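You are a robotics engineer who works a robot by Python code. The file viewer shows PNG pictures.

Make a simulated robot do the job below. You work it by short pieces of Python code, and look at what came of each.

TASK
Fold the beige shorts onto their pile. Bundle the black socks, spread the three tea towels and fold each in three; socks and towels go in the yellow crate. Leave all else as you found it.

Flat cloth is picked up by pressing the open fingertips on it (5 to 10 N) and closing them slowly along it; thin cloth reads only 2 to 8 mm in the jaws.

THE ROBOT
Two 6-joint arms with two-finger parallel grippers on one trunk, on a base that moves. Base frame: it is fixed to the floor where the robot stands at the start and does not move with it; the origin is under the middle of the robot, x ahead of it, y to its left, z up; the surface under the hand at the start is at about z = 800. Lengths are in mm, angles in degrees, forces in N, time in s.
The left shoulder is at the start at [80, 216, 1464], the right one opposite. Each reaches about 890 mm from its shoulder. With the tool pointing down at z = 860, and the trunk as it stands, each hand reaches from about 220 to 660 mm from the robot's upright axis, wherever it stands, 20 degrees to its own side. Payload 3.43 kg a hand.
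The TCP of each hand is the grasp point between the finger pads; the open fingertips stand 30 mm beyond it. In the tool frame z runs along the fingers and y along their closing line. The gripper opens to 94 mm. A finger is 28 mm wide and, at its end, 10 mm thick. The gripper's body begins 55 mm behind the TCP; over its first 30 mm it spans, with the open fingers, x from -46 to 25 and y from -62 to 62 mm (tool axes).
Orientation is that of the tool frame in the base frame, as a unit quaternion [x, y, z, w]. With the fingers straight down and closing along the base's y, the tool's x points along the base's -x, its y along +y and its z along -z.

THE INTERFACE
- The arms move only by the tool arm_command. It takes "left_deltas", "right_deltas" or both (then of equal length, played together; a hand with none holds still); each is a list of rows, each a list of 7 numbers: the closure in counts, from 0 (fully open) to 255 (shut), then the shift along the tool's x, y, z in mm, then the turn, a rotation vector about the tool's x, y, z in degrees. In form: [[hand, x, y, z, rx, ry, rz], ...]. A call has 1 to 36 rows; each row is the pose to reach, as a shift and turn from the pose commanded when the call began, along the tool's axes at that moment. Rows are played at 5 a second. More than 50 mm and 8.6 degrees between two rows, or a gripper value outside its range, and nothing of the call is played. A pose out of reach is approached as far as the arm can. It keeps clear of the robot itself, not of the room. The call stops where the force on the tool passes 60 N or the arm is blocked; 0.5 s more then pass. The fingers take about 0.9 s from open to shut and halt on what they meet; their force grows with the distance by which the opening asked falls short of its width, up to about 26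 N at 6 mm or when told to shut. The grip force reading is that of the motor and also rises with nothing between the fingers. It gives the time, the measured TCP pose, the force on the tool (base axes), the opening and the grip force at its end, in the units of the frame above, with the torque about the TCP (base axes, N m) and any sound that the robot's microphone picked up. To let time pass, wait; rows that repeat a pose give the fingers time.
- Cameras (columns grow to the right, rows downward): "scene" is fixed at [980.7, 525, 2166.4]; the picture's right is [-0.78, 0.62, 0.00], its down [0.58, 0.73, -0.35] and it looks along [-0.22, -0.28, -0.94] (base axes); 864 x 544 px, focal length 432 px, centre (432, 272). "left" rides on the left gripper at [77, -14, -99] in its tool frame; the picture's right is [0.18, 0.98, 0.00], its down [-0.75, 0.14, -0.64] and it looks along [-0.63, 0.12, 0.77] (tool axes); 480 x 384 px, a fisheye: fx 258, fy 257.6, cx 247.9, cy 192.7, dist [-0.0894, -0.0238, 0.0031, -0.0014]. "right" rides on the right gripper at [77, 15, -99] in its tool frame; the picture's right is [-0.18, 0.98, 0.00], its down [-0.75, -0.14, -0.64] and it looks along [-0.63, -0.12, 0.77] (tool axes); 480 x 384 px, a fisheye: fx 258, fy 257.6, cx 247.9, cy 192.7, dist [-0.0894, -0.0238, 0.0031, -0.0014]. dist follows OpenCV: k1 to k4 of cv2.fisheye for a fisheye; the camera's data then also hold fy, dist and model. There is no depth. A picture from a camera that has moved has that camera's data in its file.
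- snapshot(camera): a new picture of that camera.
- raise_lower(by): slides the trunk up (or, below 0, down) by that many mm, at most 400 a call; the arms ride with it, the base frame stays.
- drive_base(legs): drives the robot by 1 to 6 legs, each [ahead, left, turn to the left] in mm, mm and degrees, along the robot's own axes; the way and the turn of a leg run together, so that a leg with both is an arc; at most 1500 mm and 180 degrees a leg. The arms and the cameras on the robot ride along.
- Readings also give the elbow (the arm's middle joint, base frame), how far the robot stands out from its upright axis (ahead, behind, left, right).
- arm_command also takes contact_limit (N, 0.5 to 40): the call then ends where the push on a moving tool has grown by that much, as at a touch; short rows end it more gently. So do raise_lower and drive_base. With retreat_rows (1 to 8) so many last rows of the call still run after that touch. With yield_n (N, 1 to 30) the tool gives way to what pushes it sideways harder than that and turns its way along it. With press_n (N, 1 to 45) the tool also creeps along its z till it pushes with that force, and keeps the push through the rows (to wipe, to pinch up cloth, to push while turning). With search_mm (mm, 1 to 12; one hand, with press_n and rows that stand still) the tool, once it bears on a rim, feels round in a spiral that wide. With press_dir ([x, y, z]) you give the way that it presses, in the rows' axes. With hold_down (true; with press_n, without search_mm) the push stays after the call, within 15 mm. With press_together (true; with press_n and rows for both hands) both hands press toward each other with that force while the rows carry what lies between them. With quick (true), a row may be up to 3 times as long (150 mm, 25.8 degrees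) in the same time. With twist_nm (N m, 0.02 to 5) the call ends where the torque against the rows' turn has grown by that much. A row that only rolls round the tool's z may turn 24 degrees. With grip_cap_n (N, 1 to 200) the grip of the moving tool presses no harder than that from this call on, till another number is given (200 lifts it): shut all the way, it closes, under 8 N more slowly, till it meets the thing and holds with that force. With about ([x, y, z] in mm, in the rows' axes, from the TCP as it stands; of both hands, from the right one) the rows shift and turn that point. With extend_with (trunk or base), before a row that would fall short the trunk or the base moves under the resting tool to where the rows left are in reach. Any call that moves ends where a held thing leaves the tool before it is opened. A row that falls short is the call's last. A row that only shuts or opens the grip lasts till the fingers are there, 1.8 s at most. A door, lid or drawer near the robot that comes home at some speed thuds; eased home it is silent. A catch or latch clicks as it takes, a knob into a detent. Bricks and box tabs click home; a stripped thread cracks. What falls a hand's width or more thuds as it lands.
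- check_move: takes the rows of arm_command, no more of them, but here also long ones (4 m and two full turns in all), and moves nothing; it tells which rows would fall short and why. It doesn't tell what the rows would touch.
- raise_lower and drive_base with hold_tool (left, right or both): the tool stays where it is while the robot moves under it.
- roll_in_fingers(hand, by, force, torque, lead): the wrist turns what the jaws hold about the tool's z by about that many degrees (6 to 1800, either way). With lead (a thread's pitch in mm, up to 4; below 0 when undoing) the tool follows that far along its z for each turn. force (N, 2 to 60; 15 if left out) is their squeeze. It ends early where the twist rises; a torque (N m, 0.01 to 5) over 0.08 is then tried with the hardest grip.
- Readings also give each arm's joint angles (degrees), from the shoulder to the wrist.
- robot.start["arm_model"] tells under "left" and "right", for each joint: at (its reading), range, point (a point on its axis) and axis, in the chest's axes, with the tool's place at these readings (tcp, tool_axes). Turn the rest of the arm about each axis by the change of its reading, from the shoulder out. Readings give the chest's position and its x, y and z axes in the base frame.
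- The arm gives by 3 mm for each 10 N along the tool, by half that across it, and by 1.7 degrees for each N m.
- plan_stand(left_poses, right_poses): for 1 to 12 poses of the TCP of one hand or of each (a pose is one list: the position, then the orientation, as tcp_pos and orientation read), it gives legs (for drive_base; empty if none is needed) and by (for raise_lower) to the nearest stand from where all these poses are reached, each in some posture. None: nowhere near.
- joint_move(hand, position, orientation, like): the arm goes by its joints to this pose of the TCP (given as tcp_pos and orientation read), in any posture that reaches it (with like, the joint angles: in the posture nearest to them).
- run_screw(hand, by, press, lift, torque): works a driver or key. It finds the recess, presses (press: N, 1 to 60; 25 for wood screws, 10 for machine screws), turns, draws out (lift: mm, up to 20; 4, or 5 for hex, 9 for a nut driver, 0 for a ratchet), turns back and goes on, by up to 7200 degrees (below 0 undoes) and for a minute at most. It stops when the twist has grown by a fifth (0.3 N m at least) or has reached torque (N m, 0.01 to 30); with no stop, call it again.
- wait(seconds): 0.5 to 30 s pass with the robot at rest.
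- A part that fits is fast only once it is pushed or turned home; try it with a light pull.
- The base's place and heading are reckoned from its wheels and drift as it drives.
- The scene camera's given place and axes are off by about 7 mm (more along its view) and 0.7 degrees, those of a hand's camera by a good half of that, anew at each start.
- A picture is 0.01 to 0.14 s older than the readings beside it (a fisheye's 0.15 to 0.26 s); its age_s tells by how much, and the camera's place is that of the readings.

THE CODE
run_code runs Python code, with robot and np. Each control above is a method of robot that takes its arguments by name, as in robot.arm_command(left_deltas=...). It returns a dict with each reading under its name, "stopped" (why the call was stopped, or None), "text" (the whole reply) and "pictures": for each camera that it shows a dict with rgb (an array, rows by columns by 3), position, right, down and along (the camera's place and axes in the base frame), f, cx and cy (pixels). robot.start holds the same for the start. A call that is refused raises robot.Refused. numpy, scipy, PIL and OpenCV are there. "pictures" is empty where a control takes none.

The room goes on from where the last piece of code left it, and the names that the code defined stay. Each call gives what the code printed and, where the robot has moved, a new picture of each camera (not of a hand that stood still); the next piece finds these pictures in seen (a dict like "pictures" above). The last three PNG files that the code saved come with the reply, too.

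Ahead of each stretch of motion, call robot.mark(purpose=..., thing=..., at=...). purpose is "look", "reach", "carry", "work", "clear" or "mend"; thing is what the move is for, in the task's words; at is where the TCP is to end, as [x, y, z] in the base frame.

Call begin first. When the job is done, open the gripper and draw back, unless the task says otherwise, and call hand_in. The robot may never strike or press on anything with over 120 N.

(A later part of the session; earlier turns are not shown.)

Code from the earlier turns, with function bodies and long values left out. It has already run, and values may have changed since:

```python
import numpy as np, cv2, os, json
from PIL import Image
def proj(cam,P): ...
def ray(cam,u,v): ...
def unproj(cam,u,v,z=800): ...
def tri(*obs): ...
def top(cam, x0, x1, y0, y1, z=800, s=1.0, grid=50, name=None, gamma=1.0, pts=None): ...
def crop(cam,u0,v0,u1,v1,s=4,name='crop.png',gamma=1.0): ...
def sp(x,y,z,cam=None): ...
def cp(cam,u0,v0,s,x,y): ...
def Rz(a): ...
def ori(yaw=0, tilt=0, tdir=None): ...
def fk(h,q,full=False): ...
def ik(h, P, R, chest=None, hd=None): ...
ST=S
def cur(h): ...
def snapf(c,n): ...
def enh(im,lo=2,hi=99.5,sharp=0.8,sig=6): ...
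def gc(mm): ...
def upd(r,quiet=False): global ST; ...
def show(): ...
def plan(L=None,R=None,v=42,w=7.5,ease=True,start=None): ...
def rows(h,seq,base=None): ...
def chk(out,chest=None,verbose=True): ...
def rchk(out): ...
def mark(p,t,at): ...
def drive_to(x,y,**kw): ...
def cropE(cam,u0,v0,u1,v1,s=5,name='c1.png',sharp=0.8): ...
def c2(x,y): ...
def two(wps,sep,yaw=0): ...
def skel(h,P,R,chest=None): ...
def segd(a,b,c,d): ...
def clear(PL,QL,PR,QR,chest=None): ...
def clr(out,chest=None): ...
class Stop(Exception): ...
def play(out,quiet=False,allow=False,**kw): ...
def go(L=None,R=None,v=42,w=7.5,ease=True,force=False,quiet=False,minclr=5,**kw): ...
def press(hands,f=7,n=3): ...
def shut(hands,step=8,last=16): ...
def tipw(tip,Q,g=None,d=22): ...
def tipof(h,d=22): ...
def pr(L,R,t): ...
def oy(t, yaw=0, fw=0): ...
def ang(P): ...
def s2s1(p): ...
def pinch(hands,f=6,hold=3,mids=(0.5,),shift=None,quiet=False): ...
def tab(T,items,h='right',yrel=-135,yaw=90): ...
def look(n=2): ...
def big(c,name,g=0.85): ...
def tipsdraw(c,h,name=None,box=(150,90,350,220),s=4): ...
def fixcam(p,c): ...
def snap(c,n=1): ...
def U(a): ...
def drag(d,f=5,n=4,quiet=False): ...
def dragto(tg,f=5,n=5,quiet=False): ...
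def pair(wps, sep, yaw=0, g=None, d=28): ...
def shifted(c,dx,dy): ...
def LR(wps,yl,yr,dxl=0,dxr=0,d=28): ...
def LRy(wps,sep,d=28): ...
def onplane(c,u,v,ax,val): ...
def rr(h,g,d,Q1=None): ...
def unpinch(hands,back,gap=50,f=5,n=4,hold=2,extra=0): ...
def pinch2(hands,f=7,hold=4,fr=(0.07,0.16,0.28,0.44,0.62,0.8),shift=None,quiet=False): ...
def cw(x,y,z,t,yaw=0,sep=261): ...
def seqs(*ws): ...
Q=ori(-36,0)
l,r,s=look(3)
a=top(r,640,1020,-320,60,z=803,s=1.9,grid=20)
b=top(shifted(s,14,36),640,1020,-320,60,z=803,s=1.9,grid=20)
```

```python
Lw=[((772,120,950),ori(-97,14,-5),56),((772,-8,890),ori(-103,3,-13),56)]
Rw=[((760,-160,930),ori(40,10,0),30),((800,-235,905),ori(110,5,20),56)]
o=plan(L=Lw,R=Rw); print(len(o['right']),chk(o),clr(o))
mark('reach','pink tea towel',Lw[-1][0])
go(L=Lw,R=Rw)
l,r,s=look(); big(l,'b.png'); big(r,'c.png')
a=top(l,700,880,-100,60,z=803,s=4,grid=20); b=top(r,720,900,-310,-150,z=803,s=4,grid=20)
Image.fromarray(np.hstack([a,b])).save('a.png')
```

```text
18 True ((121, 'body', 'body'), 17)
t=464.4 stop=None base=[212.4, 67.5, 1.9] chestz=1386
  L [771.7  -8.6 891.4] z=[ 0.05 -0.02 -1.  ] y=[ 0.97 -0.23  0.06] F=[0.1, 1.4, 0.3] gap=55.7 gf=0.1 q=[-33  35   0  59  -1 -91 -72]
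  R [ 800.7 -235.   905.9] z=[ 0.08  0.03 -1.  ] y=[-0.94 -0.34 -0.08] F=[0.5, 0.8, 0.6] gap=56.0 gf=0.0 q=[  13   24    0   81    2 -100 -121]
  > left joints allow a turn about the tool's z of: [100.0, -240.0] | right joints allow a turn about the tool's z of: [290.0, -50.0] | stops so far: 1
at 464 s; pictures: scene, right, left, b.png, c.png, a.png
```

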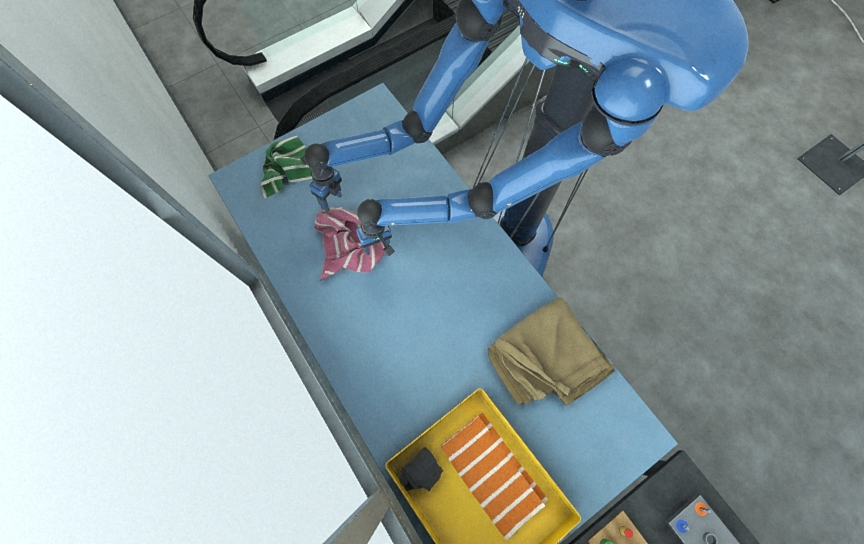

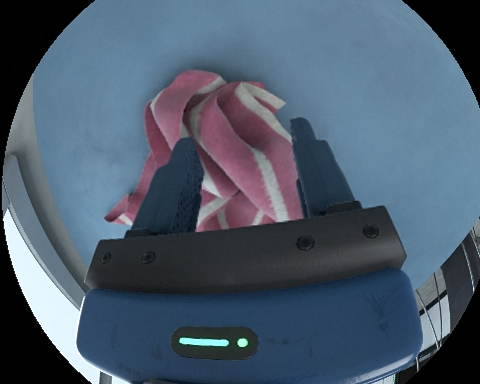

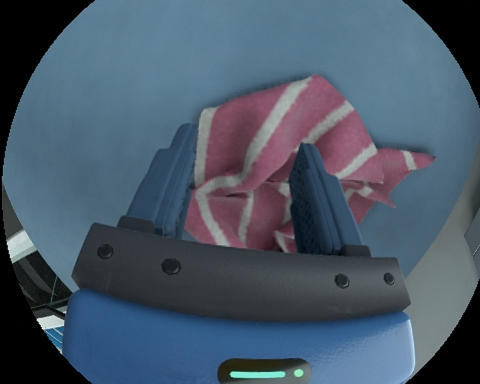

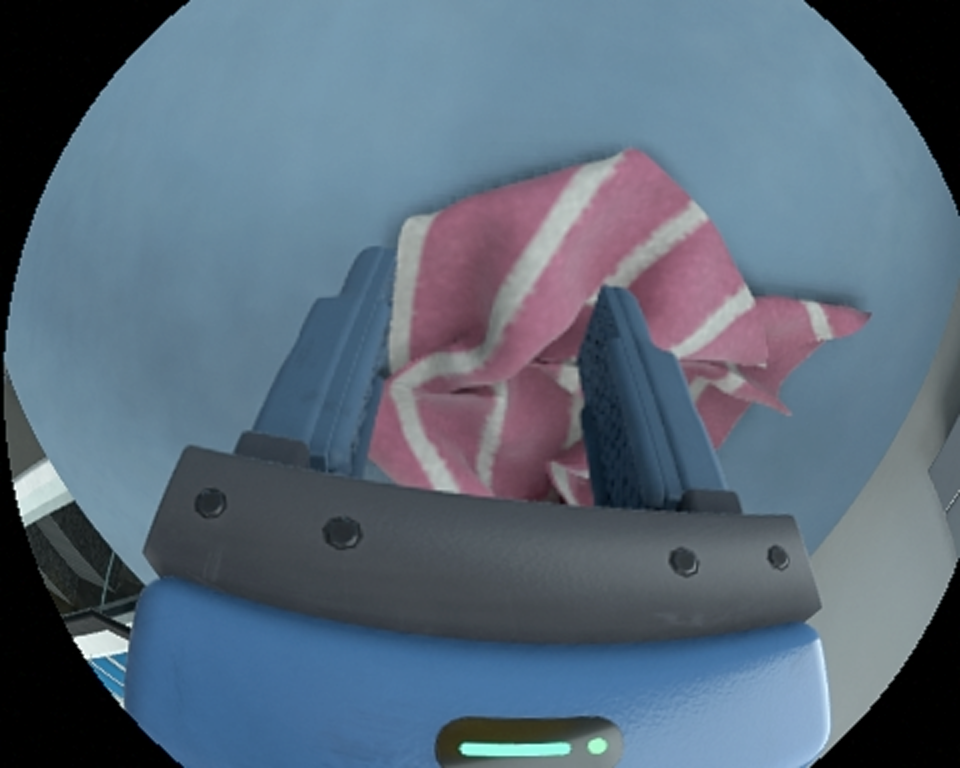

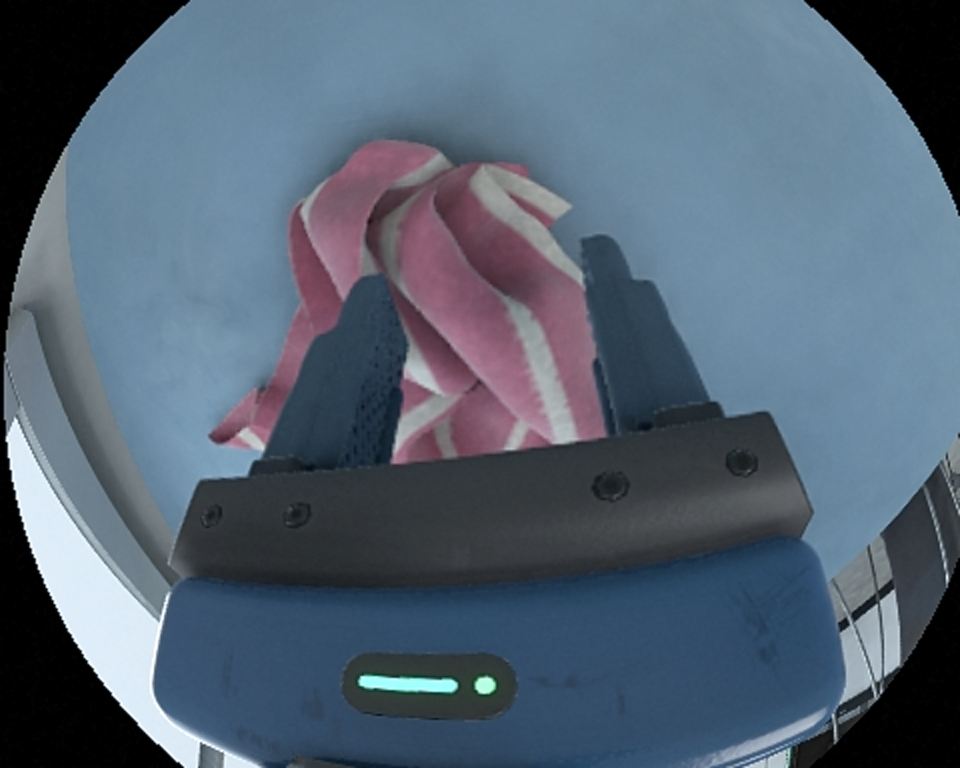

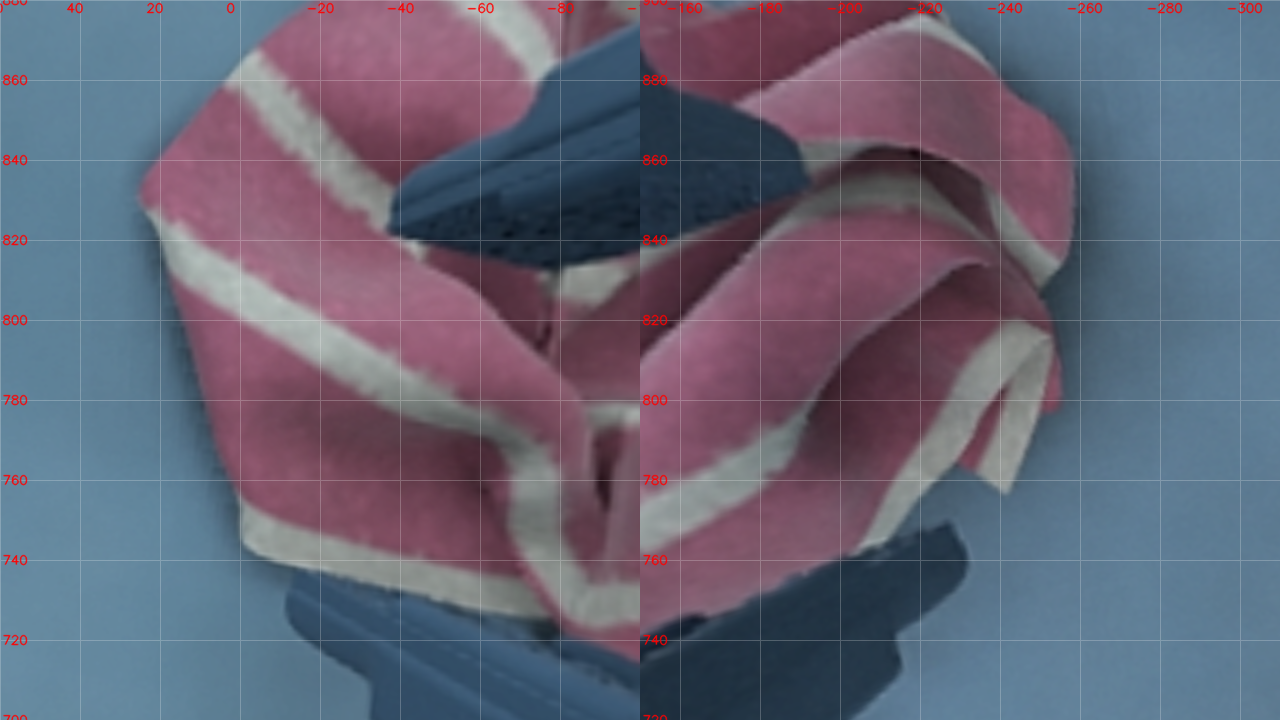

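```python
show()
l,r,s=look(1)
import inspect
```

```text
t=464.4 stop=None base=[212.4, 67.5, 1.9] chestz=1386
  L [771.7  -8.6 891.4] z=[ 0.05 -0.02 -1.  ] y=[ 0.97 -0.23  0.06] F=[0.1, 1.4, 0.3] gap=55.7 gf=0.1 q=[-33  35   0  59  -1 -91 -72]
  R [ 800.7 -235.   905.9] z=[ 0.08  0.03 -1.  ] y=[-0.94 -0.34 -0.08] F=[0.5, 0.8, 0.6] gap=56.0 gf=0.0 q=[  13   24    0   81    2 -100 -121]
  > left joints allow a turn about the tool's z of: [100.0, -240.0] | right joints allow a turn about the tool's z of: [290.0, -50.0] | stops so far: 1
at 464 s; pictures: none, as the robot has not moved
```

```python
a=top(l,660,1020,-320,80,z=808,s=2.0)
b=top(r,660,1020,-320,80,z=808,s=2.0)
Image.fromarray(np.hstack([a,b])).save('a.png')
Image.fromarray(np.hstack([cv2.resize(l['rgb'],None,fx=1.7,fy=1.7,interpolation=cv2.INTER_CUBIC),cv2.resize(r['rgb'],None,fx=1.7,fy=1.7,interpolation=cv2.INTER_CUBIC)])).save('b.png')
top(shifted(s,14,36),300,1200,-700,1000,z=800,s=0.9,grid=100,name='c.png');
```

```text
at 464 s; pictures: a.png, b.png, c.png
```

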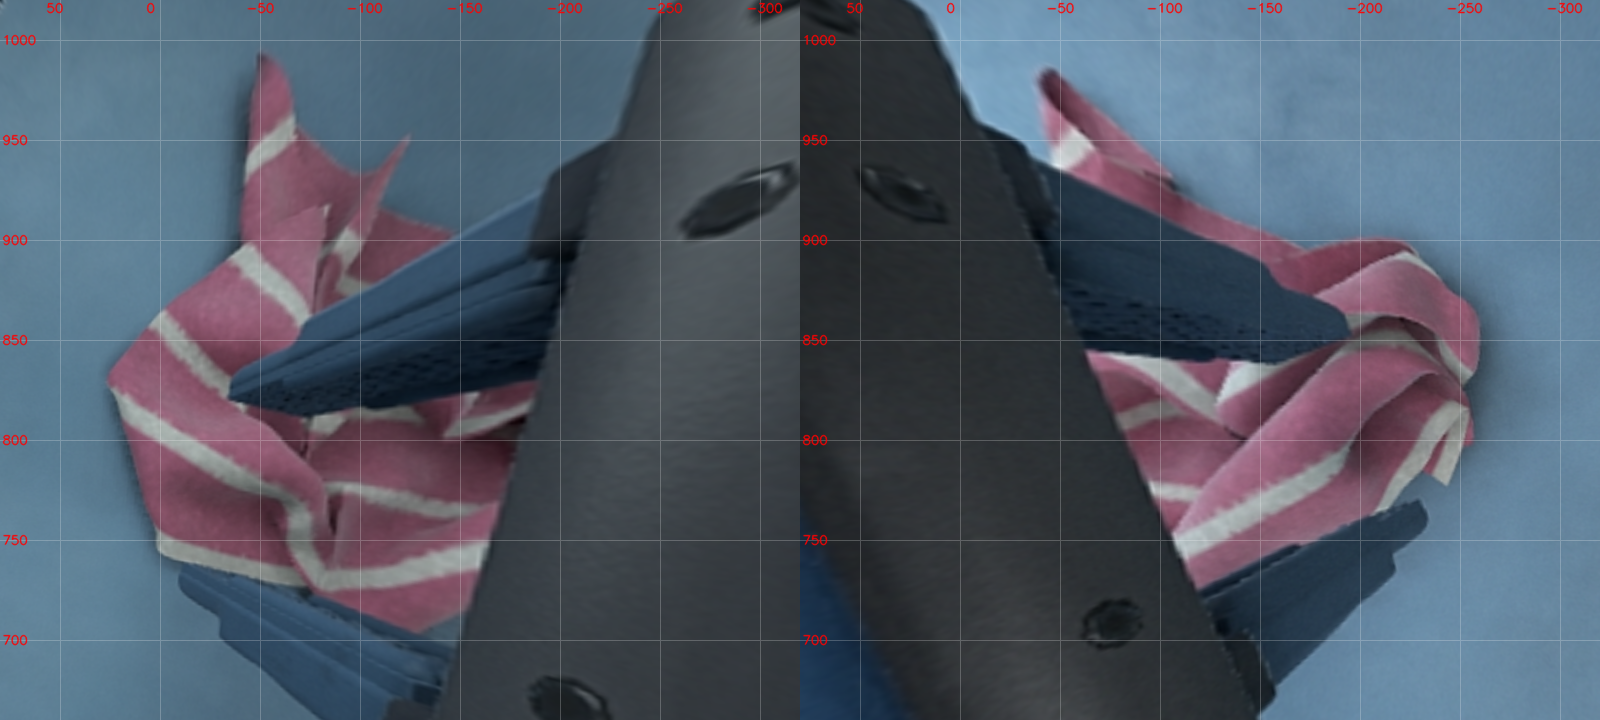

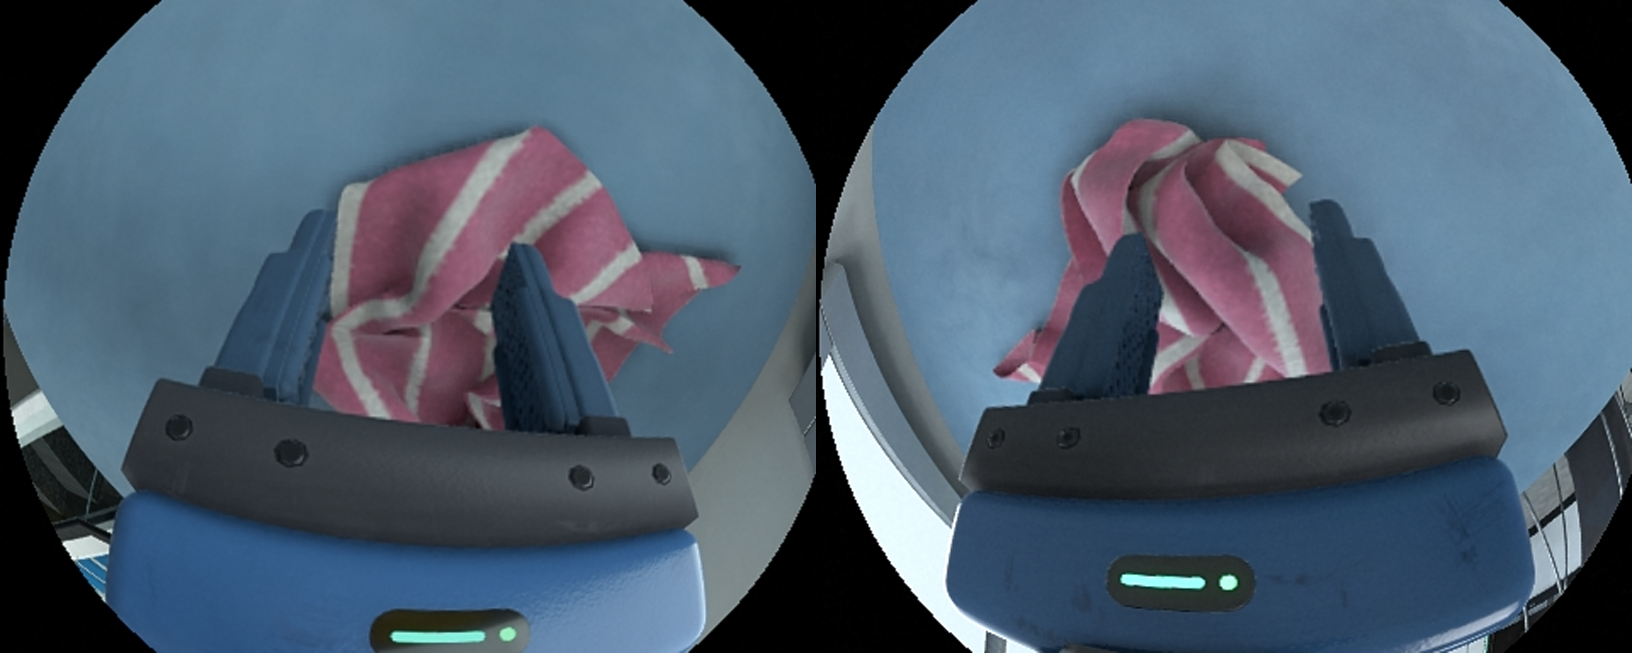

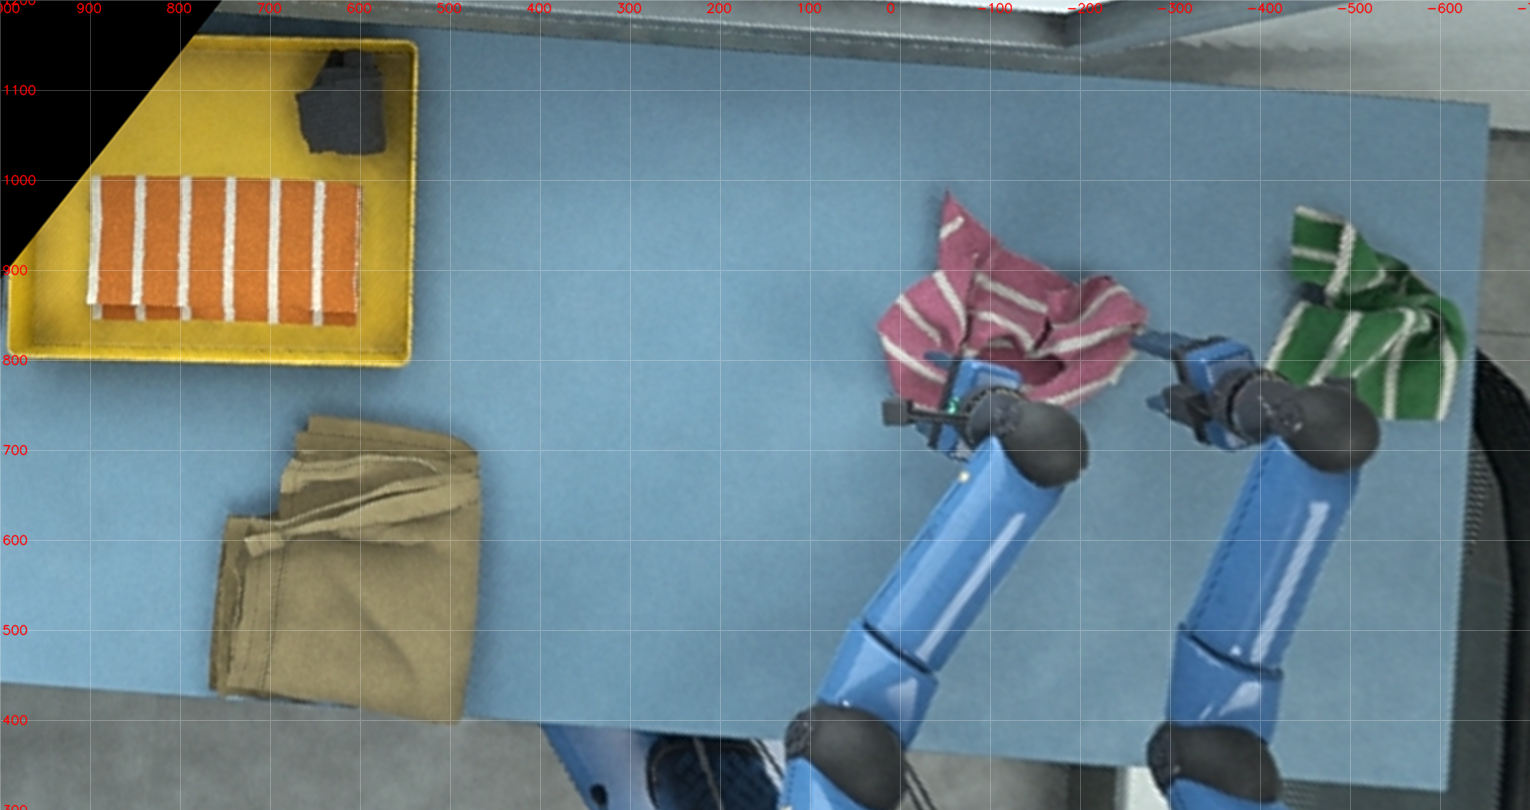

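```python
s8=snap('scene',8)
top(s8,680,1000,-700,-380,z=805,s=3,grid=0,name='a.png',gamma=0.7)
top(r,730,870,-290,-150,z=810,s=6,grid=10,name='b.png');
print(ST.keys())
```

```text
dict_keys(['stopped', 'text', 'clock', 'left_tcp_pos', 'left_orientation', 'left_force', 'left_torque', 'left_finger_gap', 'left_grasp_force', 'left_joint angles', 'left_elbow', 'right_tcp_pos', 'right_orientation', 'right_force', 'right_torque', 'right_finger_gap', 'right_grasp_force', 'right_joint angles', 'right_elbow', 'trunk travel left (down, up)', 'robot x, y, heading', 'stands out', 'chest position', 'chest axes', 'pictures', 'arm_model', "left joints allow a turn about the tool's z of", 'left_mean force', 'right_mean force', "right joints allow a turn about the tool's z of", 'left_still pressing with', 'right_still pressing with', 'right hand out of reach, approached as far as the arm can', 'left hand out of reach, approached as far as the arm can', 'stops so far', 'stopped in row 3 (left hand)', 'stopped in row 3 (right hand)'])
at 464 s; pictures: a.png, b.png
```

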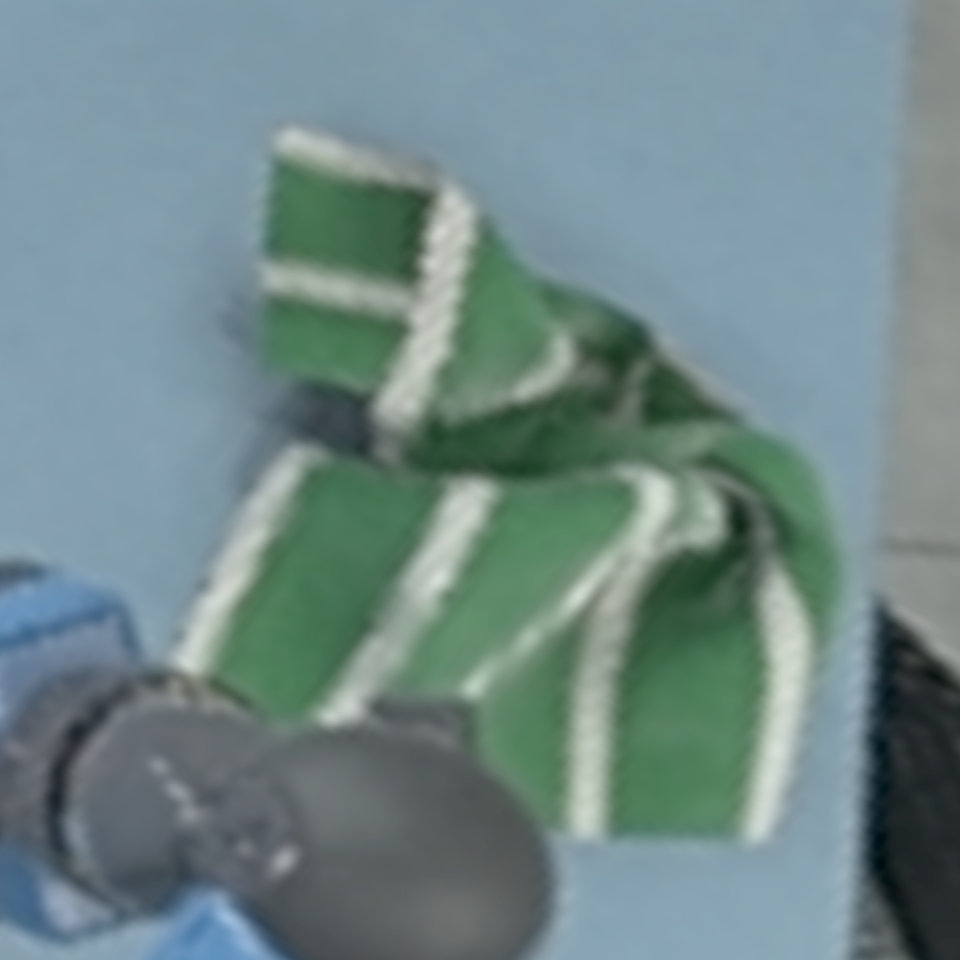

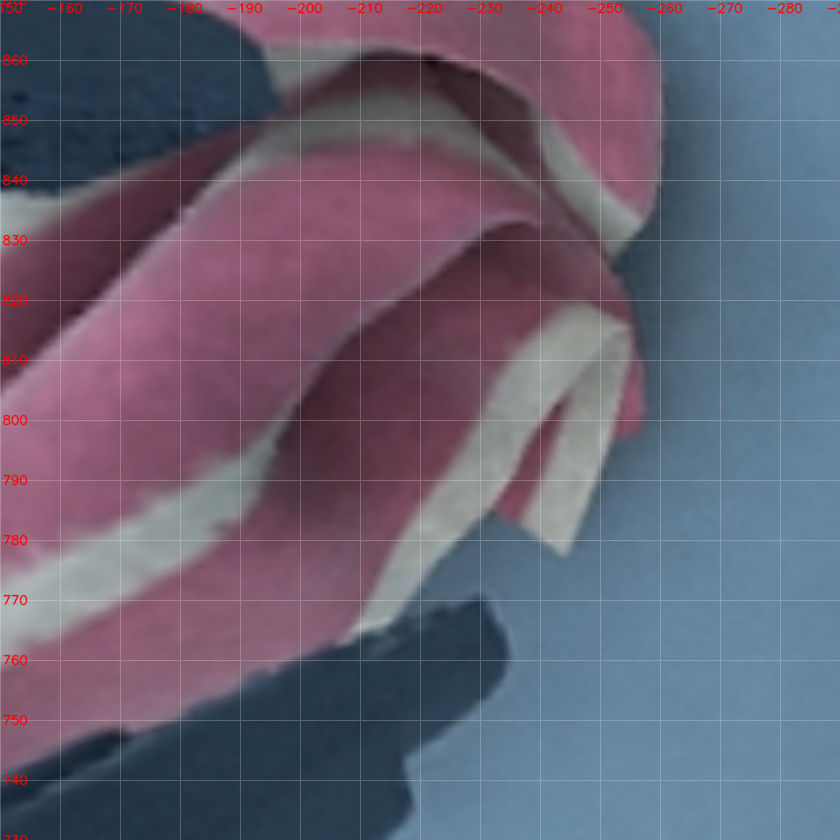

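```python
mark('reach','pink tea towel',[799,-226,838])
go(L=[(np.array([777,-12,858.]),ori(-103),56),(np.array([778,-12,838.]),ori(-103),56)],
   R=[(np.array([799,-227,862.]),ori(140),48),(np.array([799,-226,839.]),ori(143),48)],v=25,quiet=True)
show()
pinch2(['left','right'],f=7,shift={'left':(0,0),'right':(0,0)})
l,r,s=look(1)
Image.fromarray(np.hstack([cv2.resize(l['rgb'],None,fx=1.7,fy=1.7,interpolation=cv2.INTER_CUBIC),cv2.resize(r['rgb'],None,fx=1.7,fy=1.7,interpolation=cv2.INTER_CUBIC)])).save('b.png')
```

```text
t=467.1 stop=None base=[212.4, 67.5, 1.9] chestz=1386
  L [778.4 -10.6 837.8] z=[-0.  0. -1.] y=[ 0.98 -0.22 -0.  ] F=[-1.2, -0.1, 0.9] gap=55.7 gf=0.1 q=[-33  43   0  35   0 -78 -72]
  R [ 798.4 -226.1  838.8] z=[-0. -0. -1.] y=[-0.6 -0.8  0. ] F=[0.6, 0.6, 1.5] gap=47.1 gf=0.4 q=[  11   25    0   66    0  -91 -152]
  > left joints allow a turn about the tool's z of: [100.0, -240.0] | right joints allow a turn about the tool's z of: [320.0, -20.0] | stops so far: 1
t=471.7 stop=None base=[212.4, 67.5, 1.9] chestz=1386
  L [779.1 -11.5 832.2] z=[ 0.    0.01 -1.  ] y=[ 0.98 -0.22 -0.  ] F=[-3.4, 1.8, 9.2] gap=4.0 gf=12.8 q=[-33  45   0  29   0 -75 -72]
  R [ 798.3 -226.   834. ] z=[ 0.01 -0.01 -1.  ] y=[-0.6 -0.8  0. ] F=[0.2, -0.3, 5.9] gap=6.7 gf=19.3 q=[  11   25    0   65    0  -90 -152]
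  > left joints allow a turn about the tool's z of: [100.0, -240.0] | right joints allow a turn about the tool's z of: [320.0, -20.0] | stops so far: 1
at 472 s; pictures: scene, right, left, b.png
```

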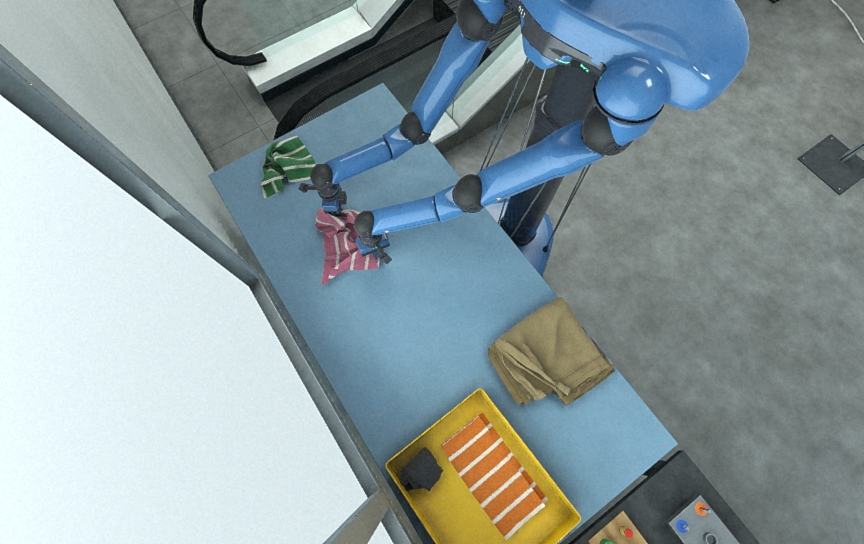

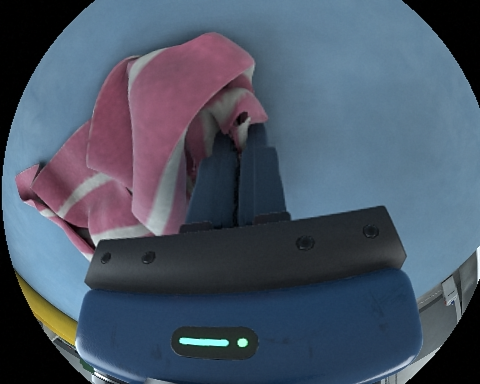

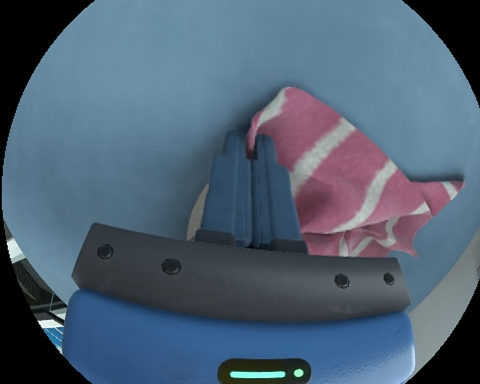

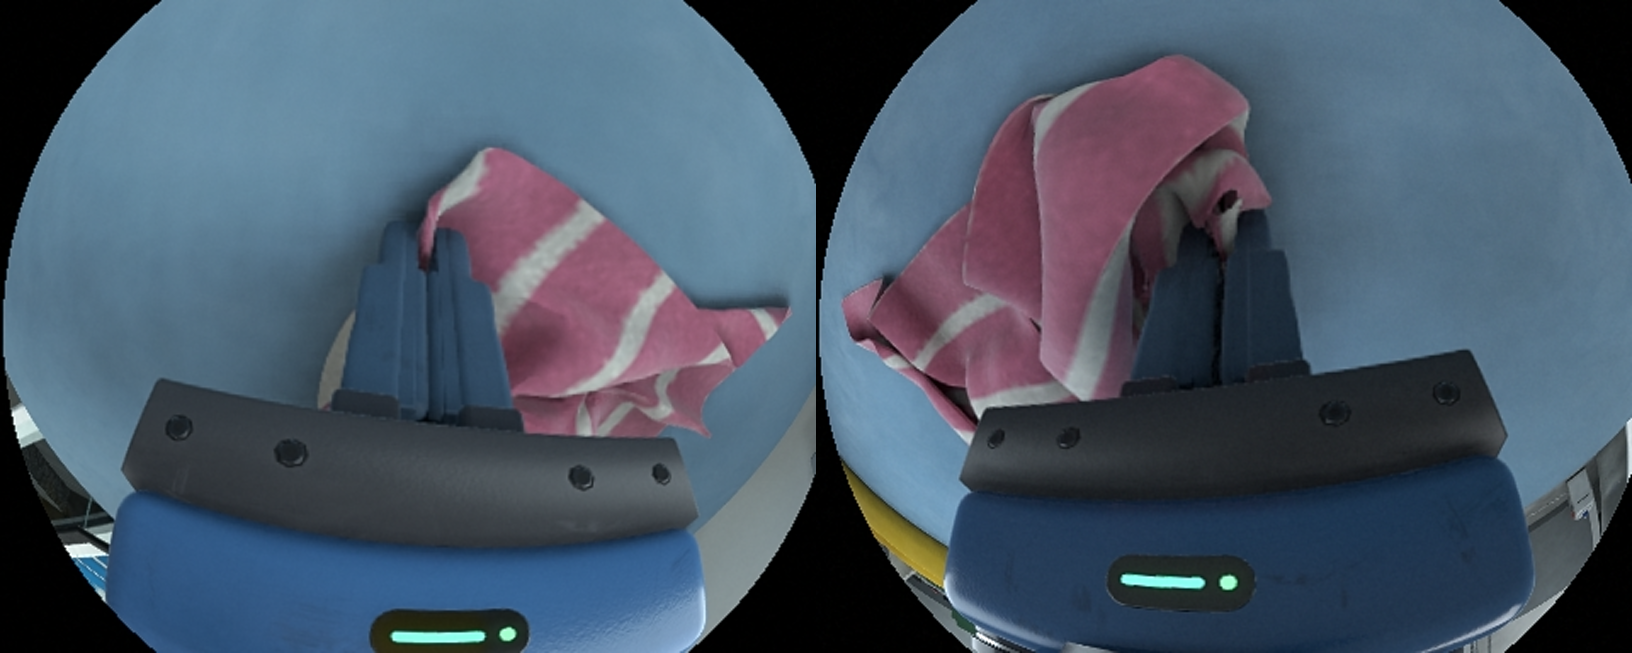

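```python
mark('work','spread pink tea towel',[690,40,1150])
W=pair([(745,-30,1000,18,250),(705,45,1130,32,272)],272)
W['L']=[(np.array([776,-4,885.]),ori(-100,4,0),None)]+W['L']
W['R']=[(np.array([790,-220,885.]),ori(128,4,0),None)]+W['R']
go(**W,v=36)
l,r,s=look(1)
Image.fromarray(cv2.resize(s['rgb'][120:400,250:620],None,fx=3.5,fy=3.5,interpolation=cv2.INTER_CUBIC)).save('a.png')
Image.fromarray(np.hstack([cv2.resize(l['rgb'],None,fx=1.7,fy=1.7,interpolation=cv2.INTER_CUBIC),cv2.resize(r['rgb'],None,fx=1.7,fy=1.7,interpolation=cv2.INTER_CUBIC)])).save('b.png')
```

```text
ik left 9 [ 724.  121. 1064.] {'q1': -26, 'q2': 18, 'q4': 117, 'roll': -10, 'pitch': -114, 'spin': -72, 'D': 421, 'ok': False}
  ik left 10 [ 714.  139. 1091.] {'q1': -25, 'q2': 18, 'q4': 123, 'roll': -11, 'pitch': -117, 'spin': -74, 'D': 390, 'ok': False}
  ik left 11 [ 704.  158. 1119.] {'q1': -23, 'q2': 18, 'q4': 129, 'roll': -11, 'pitch': -120, 'spin': -77, 'D': 360, 'ok': False}
  ik left 12 [ 695.  174. 1143.] {'q1': -22, 'q2': 18, 'q4': 134, 'roll': -12, 'pitch': -123, 'spin': -79, 'D': 335, 'ok': False}
  ik left 13 [ 690.  181. 1154.] {'q1': -21, 'q2': 19, 'q4': 137, 'roll': -12, 'pitch': -124, 'spin': -80, 'D': 323, 'ok': False}
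  ik right 8 [ 732. -150. 1038.] {'q1': 2, 'q2': 12, 'q4': 121, 'roll': 0, 'pitch': -114, 'spin': 90, 'D': 400, 'ok': False}
  ik right 9 [ 722. -137. 1064.] {'q1': 0, 'q2': 12, 'q4': 127, 'roll': 1, 'pitch': -116, 'spin': 89, 'D': 373, 'ok': False}
  ik right 10 [ 713. -123. 1091.] {'q1': -2, 'q2': 13, 'q4': 132, 'roll': 2, 'pitch': -119, 'spin': 87, 'D': 348, 'ok': False}
  ik right 11 [ 703. -109. 1119.] {'q1': -5, 'q2': 14, 'q4': 136, 'roll': 4, 'pitch': -122, 'spin': 86, 'D': 324, 'ok': False}
  ik right 12 [ 694.  -97. 1143.] {'q1': -8, 'q2': 15, 'q4': 140, 'roll': 6, 'pitch': -124, 'spin': 85, 'D': 305, 'ok': False}
  ik right 13 [ 690.  -91. 1154.] {'q1': -9, 'q2': 16, 'q4': 142, 'roll': 7, 'pitch': -126, 'spin': 85, 'D': 297, 'ok': False}
Traceback (most recent call last):
  File "code163", line 5, in <module>
    go(**W,v=36)
    ~~^^^^^^^^^^
  File "code45", line 12, in go
    if not chk(out): raise Stop('ik')
                     ^^^^^^^^^^^^^^^^
Stop: ik
at 472 s; pictures: none, as the robot has not moved
```

```python
for x in (660,700,740,780,820):
    for z in (1060,1100,1130):
        row=[]
        for t in (20,30,40,50,60):
            W=pair([(x,45,z,t)],272)
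            a=ik('left',W['L'][0][0],W['L'][0][1]); b=ik('right',W['R'][0][0],W['R'][0][1])
            row.append((t,a['ok'] and b['ok'],b['pitch'],b['D']))
        print(x,z,row)
```

```text
(h, P, R, chest=None, hd=None)
660 1060 [(20, False, -127, 309), (30, False, -115, 283), (40, False, -100, 266), (50, False, -83, 262), (60, False, -64, 271)]
660 1100 [(20, False, -136, 298), (30, False, -125, 268), (40, False, -110, 246), (50, False, -93, 237), (60, False, -74, 241)]
660 1130 [(20, False, -142, 292), (30, False, -132, 260), (40, False, -118, 235), (50, False, -101, 221), (60, False, -82, 221)]
700 1060 [(20, False, -125, 346), (30, True, -114, 318), (40, True, -100, 300), (50, True, -83, 292), (60, True, -66, 297)]
700 1100 [(20, False, -133, 336), (30, False, -122, 305), (40, True, -109, 282), (50, False, -93, 270), (60, False, -75, 270)]
700 1130 [(20, False, -138, 331), (30, False, -128, 298), (40, False, -116, 272), (50, False, -100, 256), (60, False, -82, 252)]
740 1060 [(20, False, -122, 384), (30, True, -111, 355), (40, True, -98, 334), (50, True, -83, 324), (60, True, -66, 325)]
740 1100 [(20, False, -129, 375), (30, False, -119, 343), (40, True, -107, 318), (50, True, -92, 304), (60, True, -75, 301)]
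740 1130 [(20, False, -134, 371), (30, False, -125, 337), (40, True, -113, 310), (50, True, -99, 292), (60, True, -82, 285)]
780 1060 [(20, False, -119, 422), (30, True, -109, 392), (40, True, -97, 370), (50, True, -82, 357), (60, True, -66, 356)]
780 1100 [(20, False, -125, 414), (30, False, -116, 381), (40, True, -104, 356), (50, True, -90, 339), (60, True, -74, 334)]
780 1130 [(20, False, -130, 410), (30, False, -121, 376), (40, True, -110, 348), (50, True, -96, 329), (60, True, -81, 320)]
820 1060 [(20, False, -115, 461), (30, True, -106, 430), (40, True, -94, 406), (50, True, -81, 392), (60, True, -66, 389)]
820 1100 [(20, False, -121, 453), (30, True, -112, 420), (40, True, -101, 394), (50, True, -88, 376), (60, True, -73, 369)]
820 1130 [(20, False, -125, 450), (30, False, -117, 415), (40, True, -106, 387), (50, True, -94, 366), (60, True, -79, 356)]
at 472 s; pictures: none, as the robot has not moved
```

```python
mark('work','spread pink tea towel',[730,45,1150])
W=pair([(765,-35,1000,26,250),(748,45,1125,43,272)],272)
W['L']=[(np.array([776,-4,885.]),ori(-100,6,0),None)]+W['L']
W['R']=[(np.array([790,-220,885.]),ori(128,6,0),None)]+W['R']
go(**W,v=36)
l,r,s=look(1)
Image.fromarray(cv2.resize(s['rgb'][120:400,250:620],None,fx=3.5,fy=3.5,interpolation=cv2.INTER_CUBIC)).save('a.png')
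Image.fromarray(np.hstack([cv2.resize(l['rgb'],None,fx=1.7,fy=1.7,interpolation=cv2.INTER_CUBIC),cv2.resize(r['rgb'],None,fx=1.7,fy=1.7,interpolation=cv2.INTER_CUBIC)])).save('b.png')
```

```text
t=475.1 stop=None base=[212.4, 67.5, 1.9] chestz=1386
  L [ 729.6  182.8 1141.8] z=[ 0.68 -0.   -0.74] y=[ 0.74 -0.    0.68] F=[2.3, -0.5, -2.9] gap=3.5 gf=25.7 q=[ -20   14    0  134  -12 -106  -80]
  R [ 730.9  -91.8 1143.3] z=[ 0.68  0.   -0.74] y=[-0.74  0.   -0.68] F=[2.6, 0.7, -1.4] gap=5.8 gf=16.4 q=[  -8   11    0  139   -7 -108  -84]
  > left joints allow a turn about the tool's z of: [90.0, -250.0] | right joints allow a turn about the tool's z of: [250.0, -80.0] | stops so far: 1
at 476 s; pictures: scene, right, left, a.png, b.png
```

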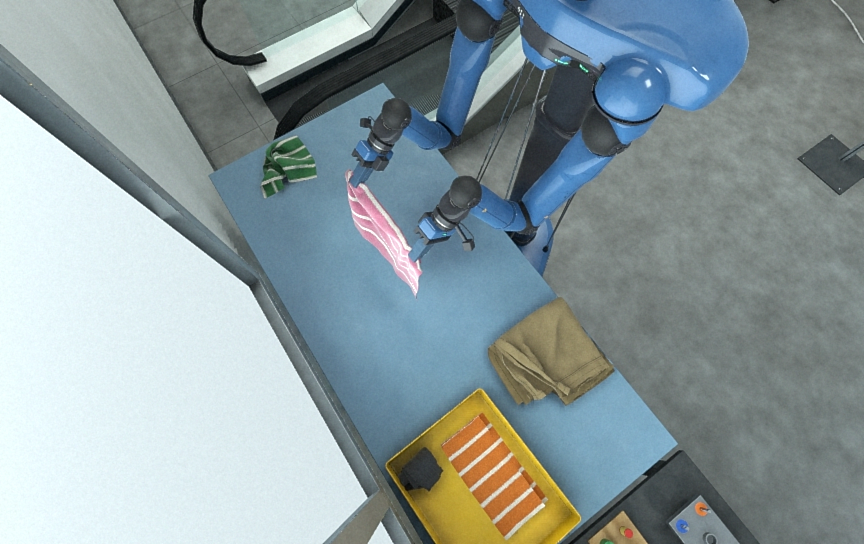

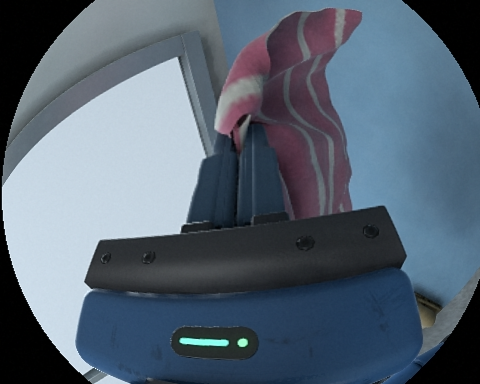

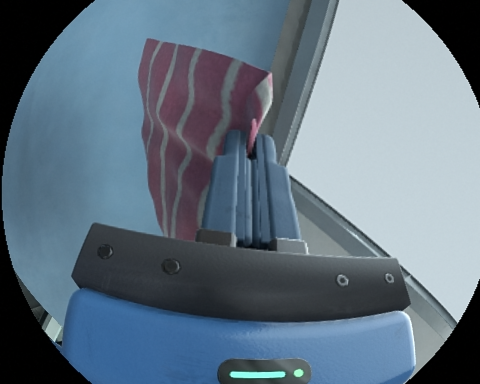

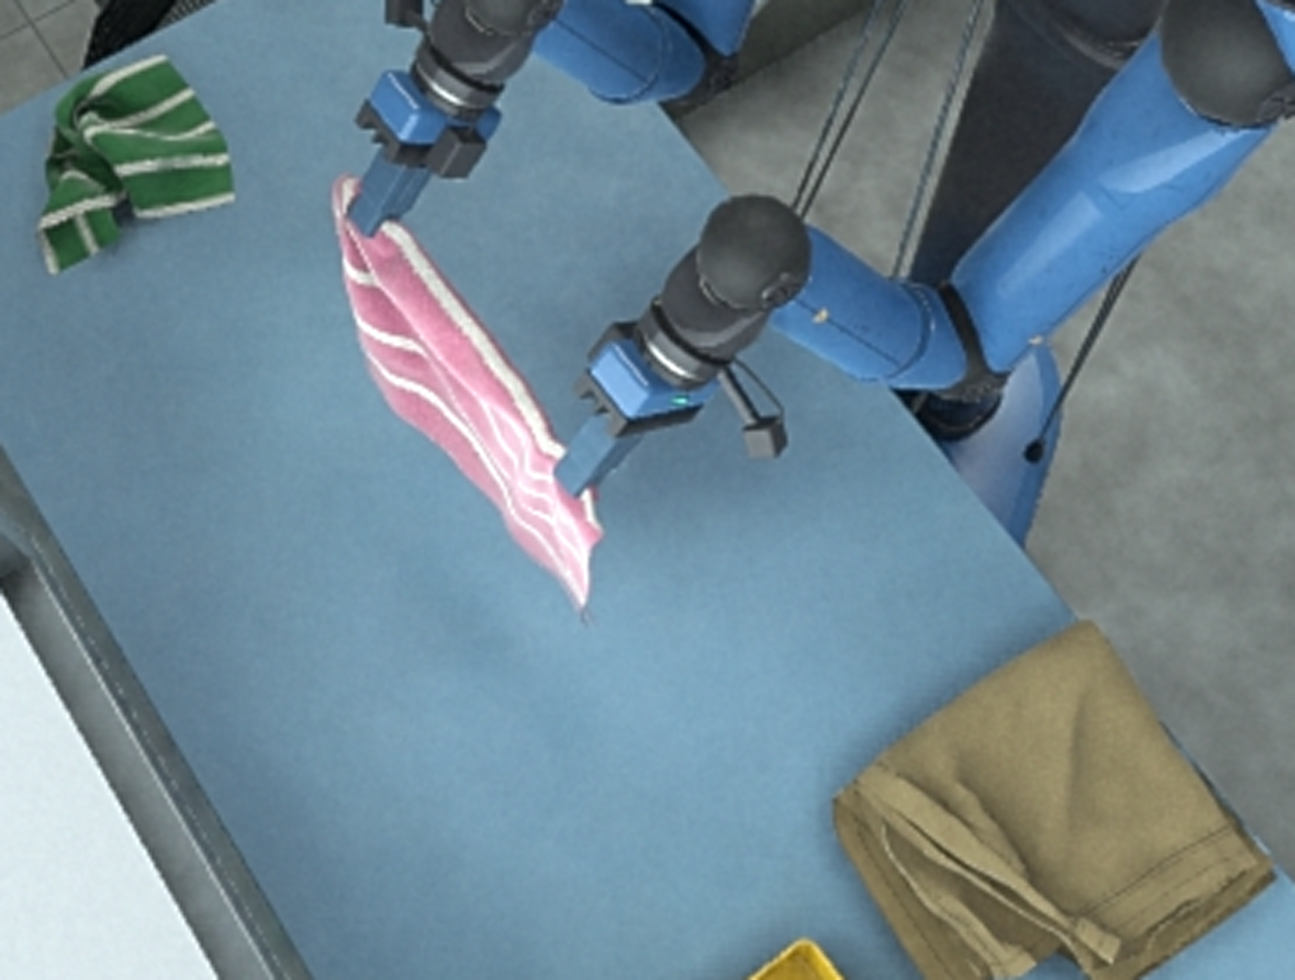

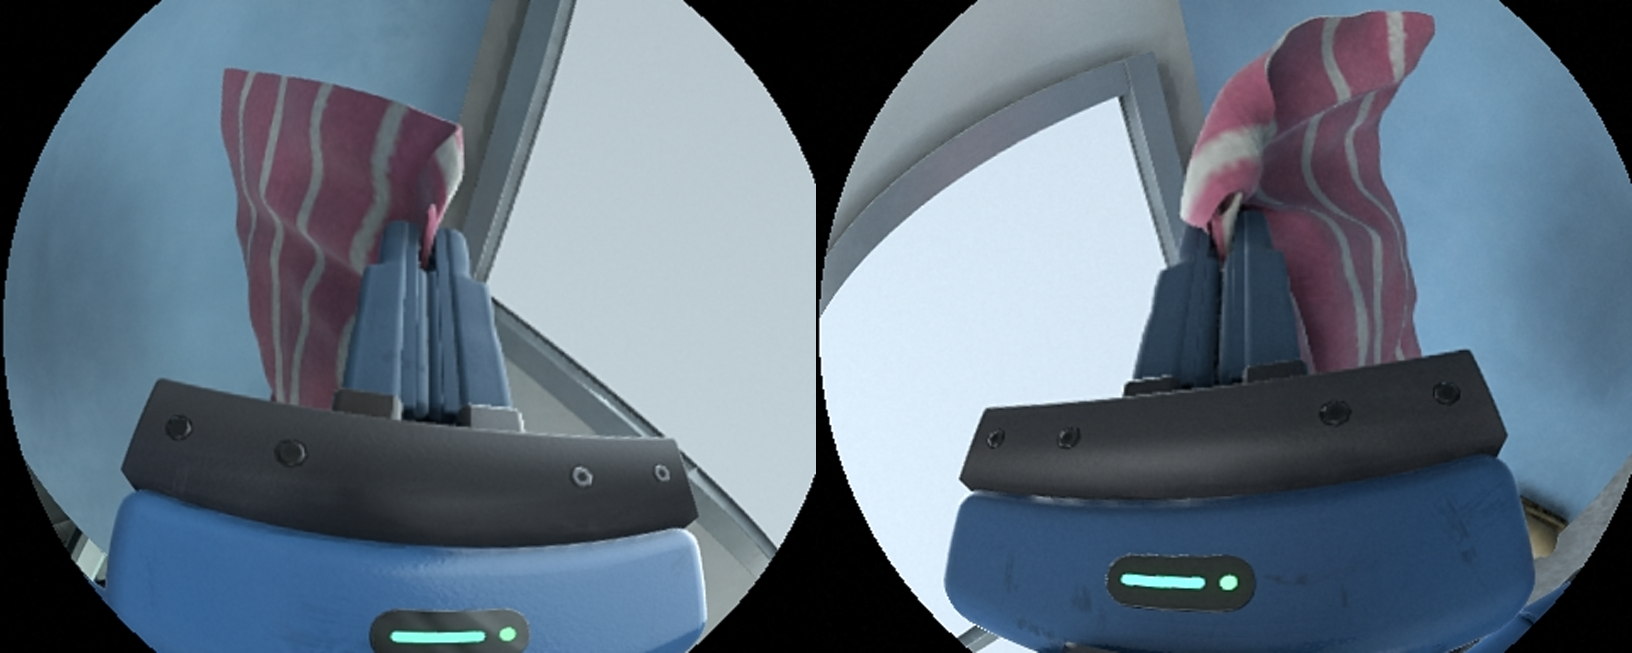

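```python
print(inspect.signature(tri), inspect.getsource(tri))
s2=shifted(s,14,36)
print('P2',tri((s2,(416.6,293.7)),(l,(146.5,40))) if False else '')
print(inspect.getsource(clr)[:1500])
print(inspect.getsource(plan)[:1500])
s6=snap('scene',6)
Image.fromarray(cv2.resize(s6['rgb'][160:310,330:450],None,fx=7,fy=7,interpolation=cv2.INTER_CUBIC)).save('a.png')
```

```text
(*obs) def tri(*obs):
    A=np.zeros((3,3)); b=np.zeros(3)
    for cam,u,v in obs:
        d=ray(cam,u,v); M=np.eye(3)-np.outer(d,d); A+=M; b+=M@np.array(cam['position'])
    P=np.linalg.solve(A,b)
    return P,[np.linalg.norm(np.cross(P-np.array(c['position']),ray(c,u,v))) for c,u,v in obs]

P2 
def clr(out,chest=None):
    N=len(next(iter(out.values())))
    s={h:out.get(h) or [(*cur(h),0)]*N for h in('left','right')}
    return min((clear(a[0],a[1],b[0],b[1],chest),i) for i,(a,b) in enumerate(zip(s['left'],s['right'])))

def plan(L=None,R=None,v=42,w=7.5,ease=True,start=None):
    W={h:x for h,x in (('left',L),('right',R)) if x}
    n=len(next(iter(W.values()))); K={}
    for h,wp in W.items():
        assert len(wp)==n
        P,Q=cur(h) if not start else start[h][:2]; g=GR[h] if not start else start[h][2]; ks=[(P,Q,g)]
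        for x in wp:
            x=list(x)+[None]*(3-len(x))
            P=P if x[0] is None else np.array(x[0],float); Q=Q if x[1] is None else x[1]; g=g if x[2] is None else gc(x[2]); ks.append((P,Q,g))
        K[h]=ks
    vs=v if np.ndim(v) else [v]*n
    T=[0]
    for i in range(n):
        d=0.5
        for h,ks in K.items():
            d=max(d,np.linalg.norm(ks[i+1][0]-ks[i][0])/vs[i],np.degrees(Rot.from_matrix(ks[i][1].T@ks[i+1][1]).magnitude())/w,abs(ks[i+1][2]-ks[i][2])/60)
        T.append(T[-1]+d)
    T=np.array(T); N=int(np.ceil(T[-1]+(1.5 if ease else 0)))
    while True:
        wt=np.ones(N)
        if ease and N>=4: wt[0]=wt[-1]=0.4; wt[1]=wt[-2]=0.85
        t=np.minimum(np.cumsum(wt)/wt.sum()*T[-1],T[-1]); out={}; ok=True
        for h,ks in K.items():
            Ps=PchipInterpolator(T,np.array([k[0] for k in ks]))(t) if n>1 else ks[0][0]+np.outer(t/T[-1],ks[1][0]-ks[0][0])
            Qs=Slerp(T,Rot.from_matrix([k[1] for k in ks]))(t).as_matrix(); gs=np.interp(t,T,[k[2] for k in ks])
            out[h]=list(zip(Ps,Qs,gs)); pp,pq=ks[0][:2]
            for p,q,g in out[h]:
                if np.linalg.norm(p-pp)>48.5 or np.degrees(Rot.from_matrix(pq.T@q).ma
at 477 s; pictures: a.png
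```

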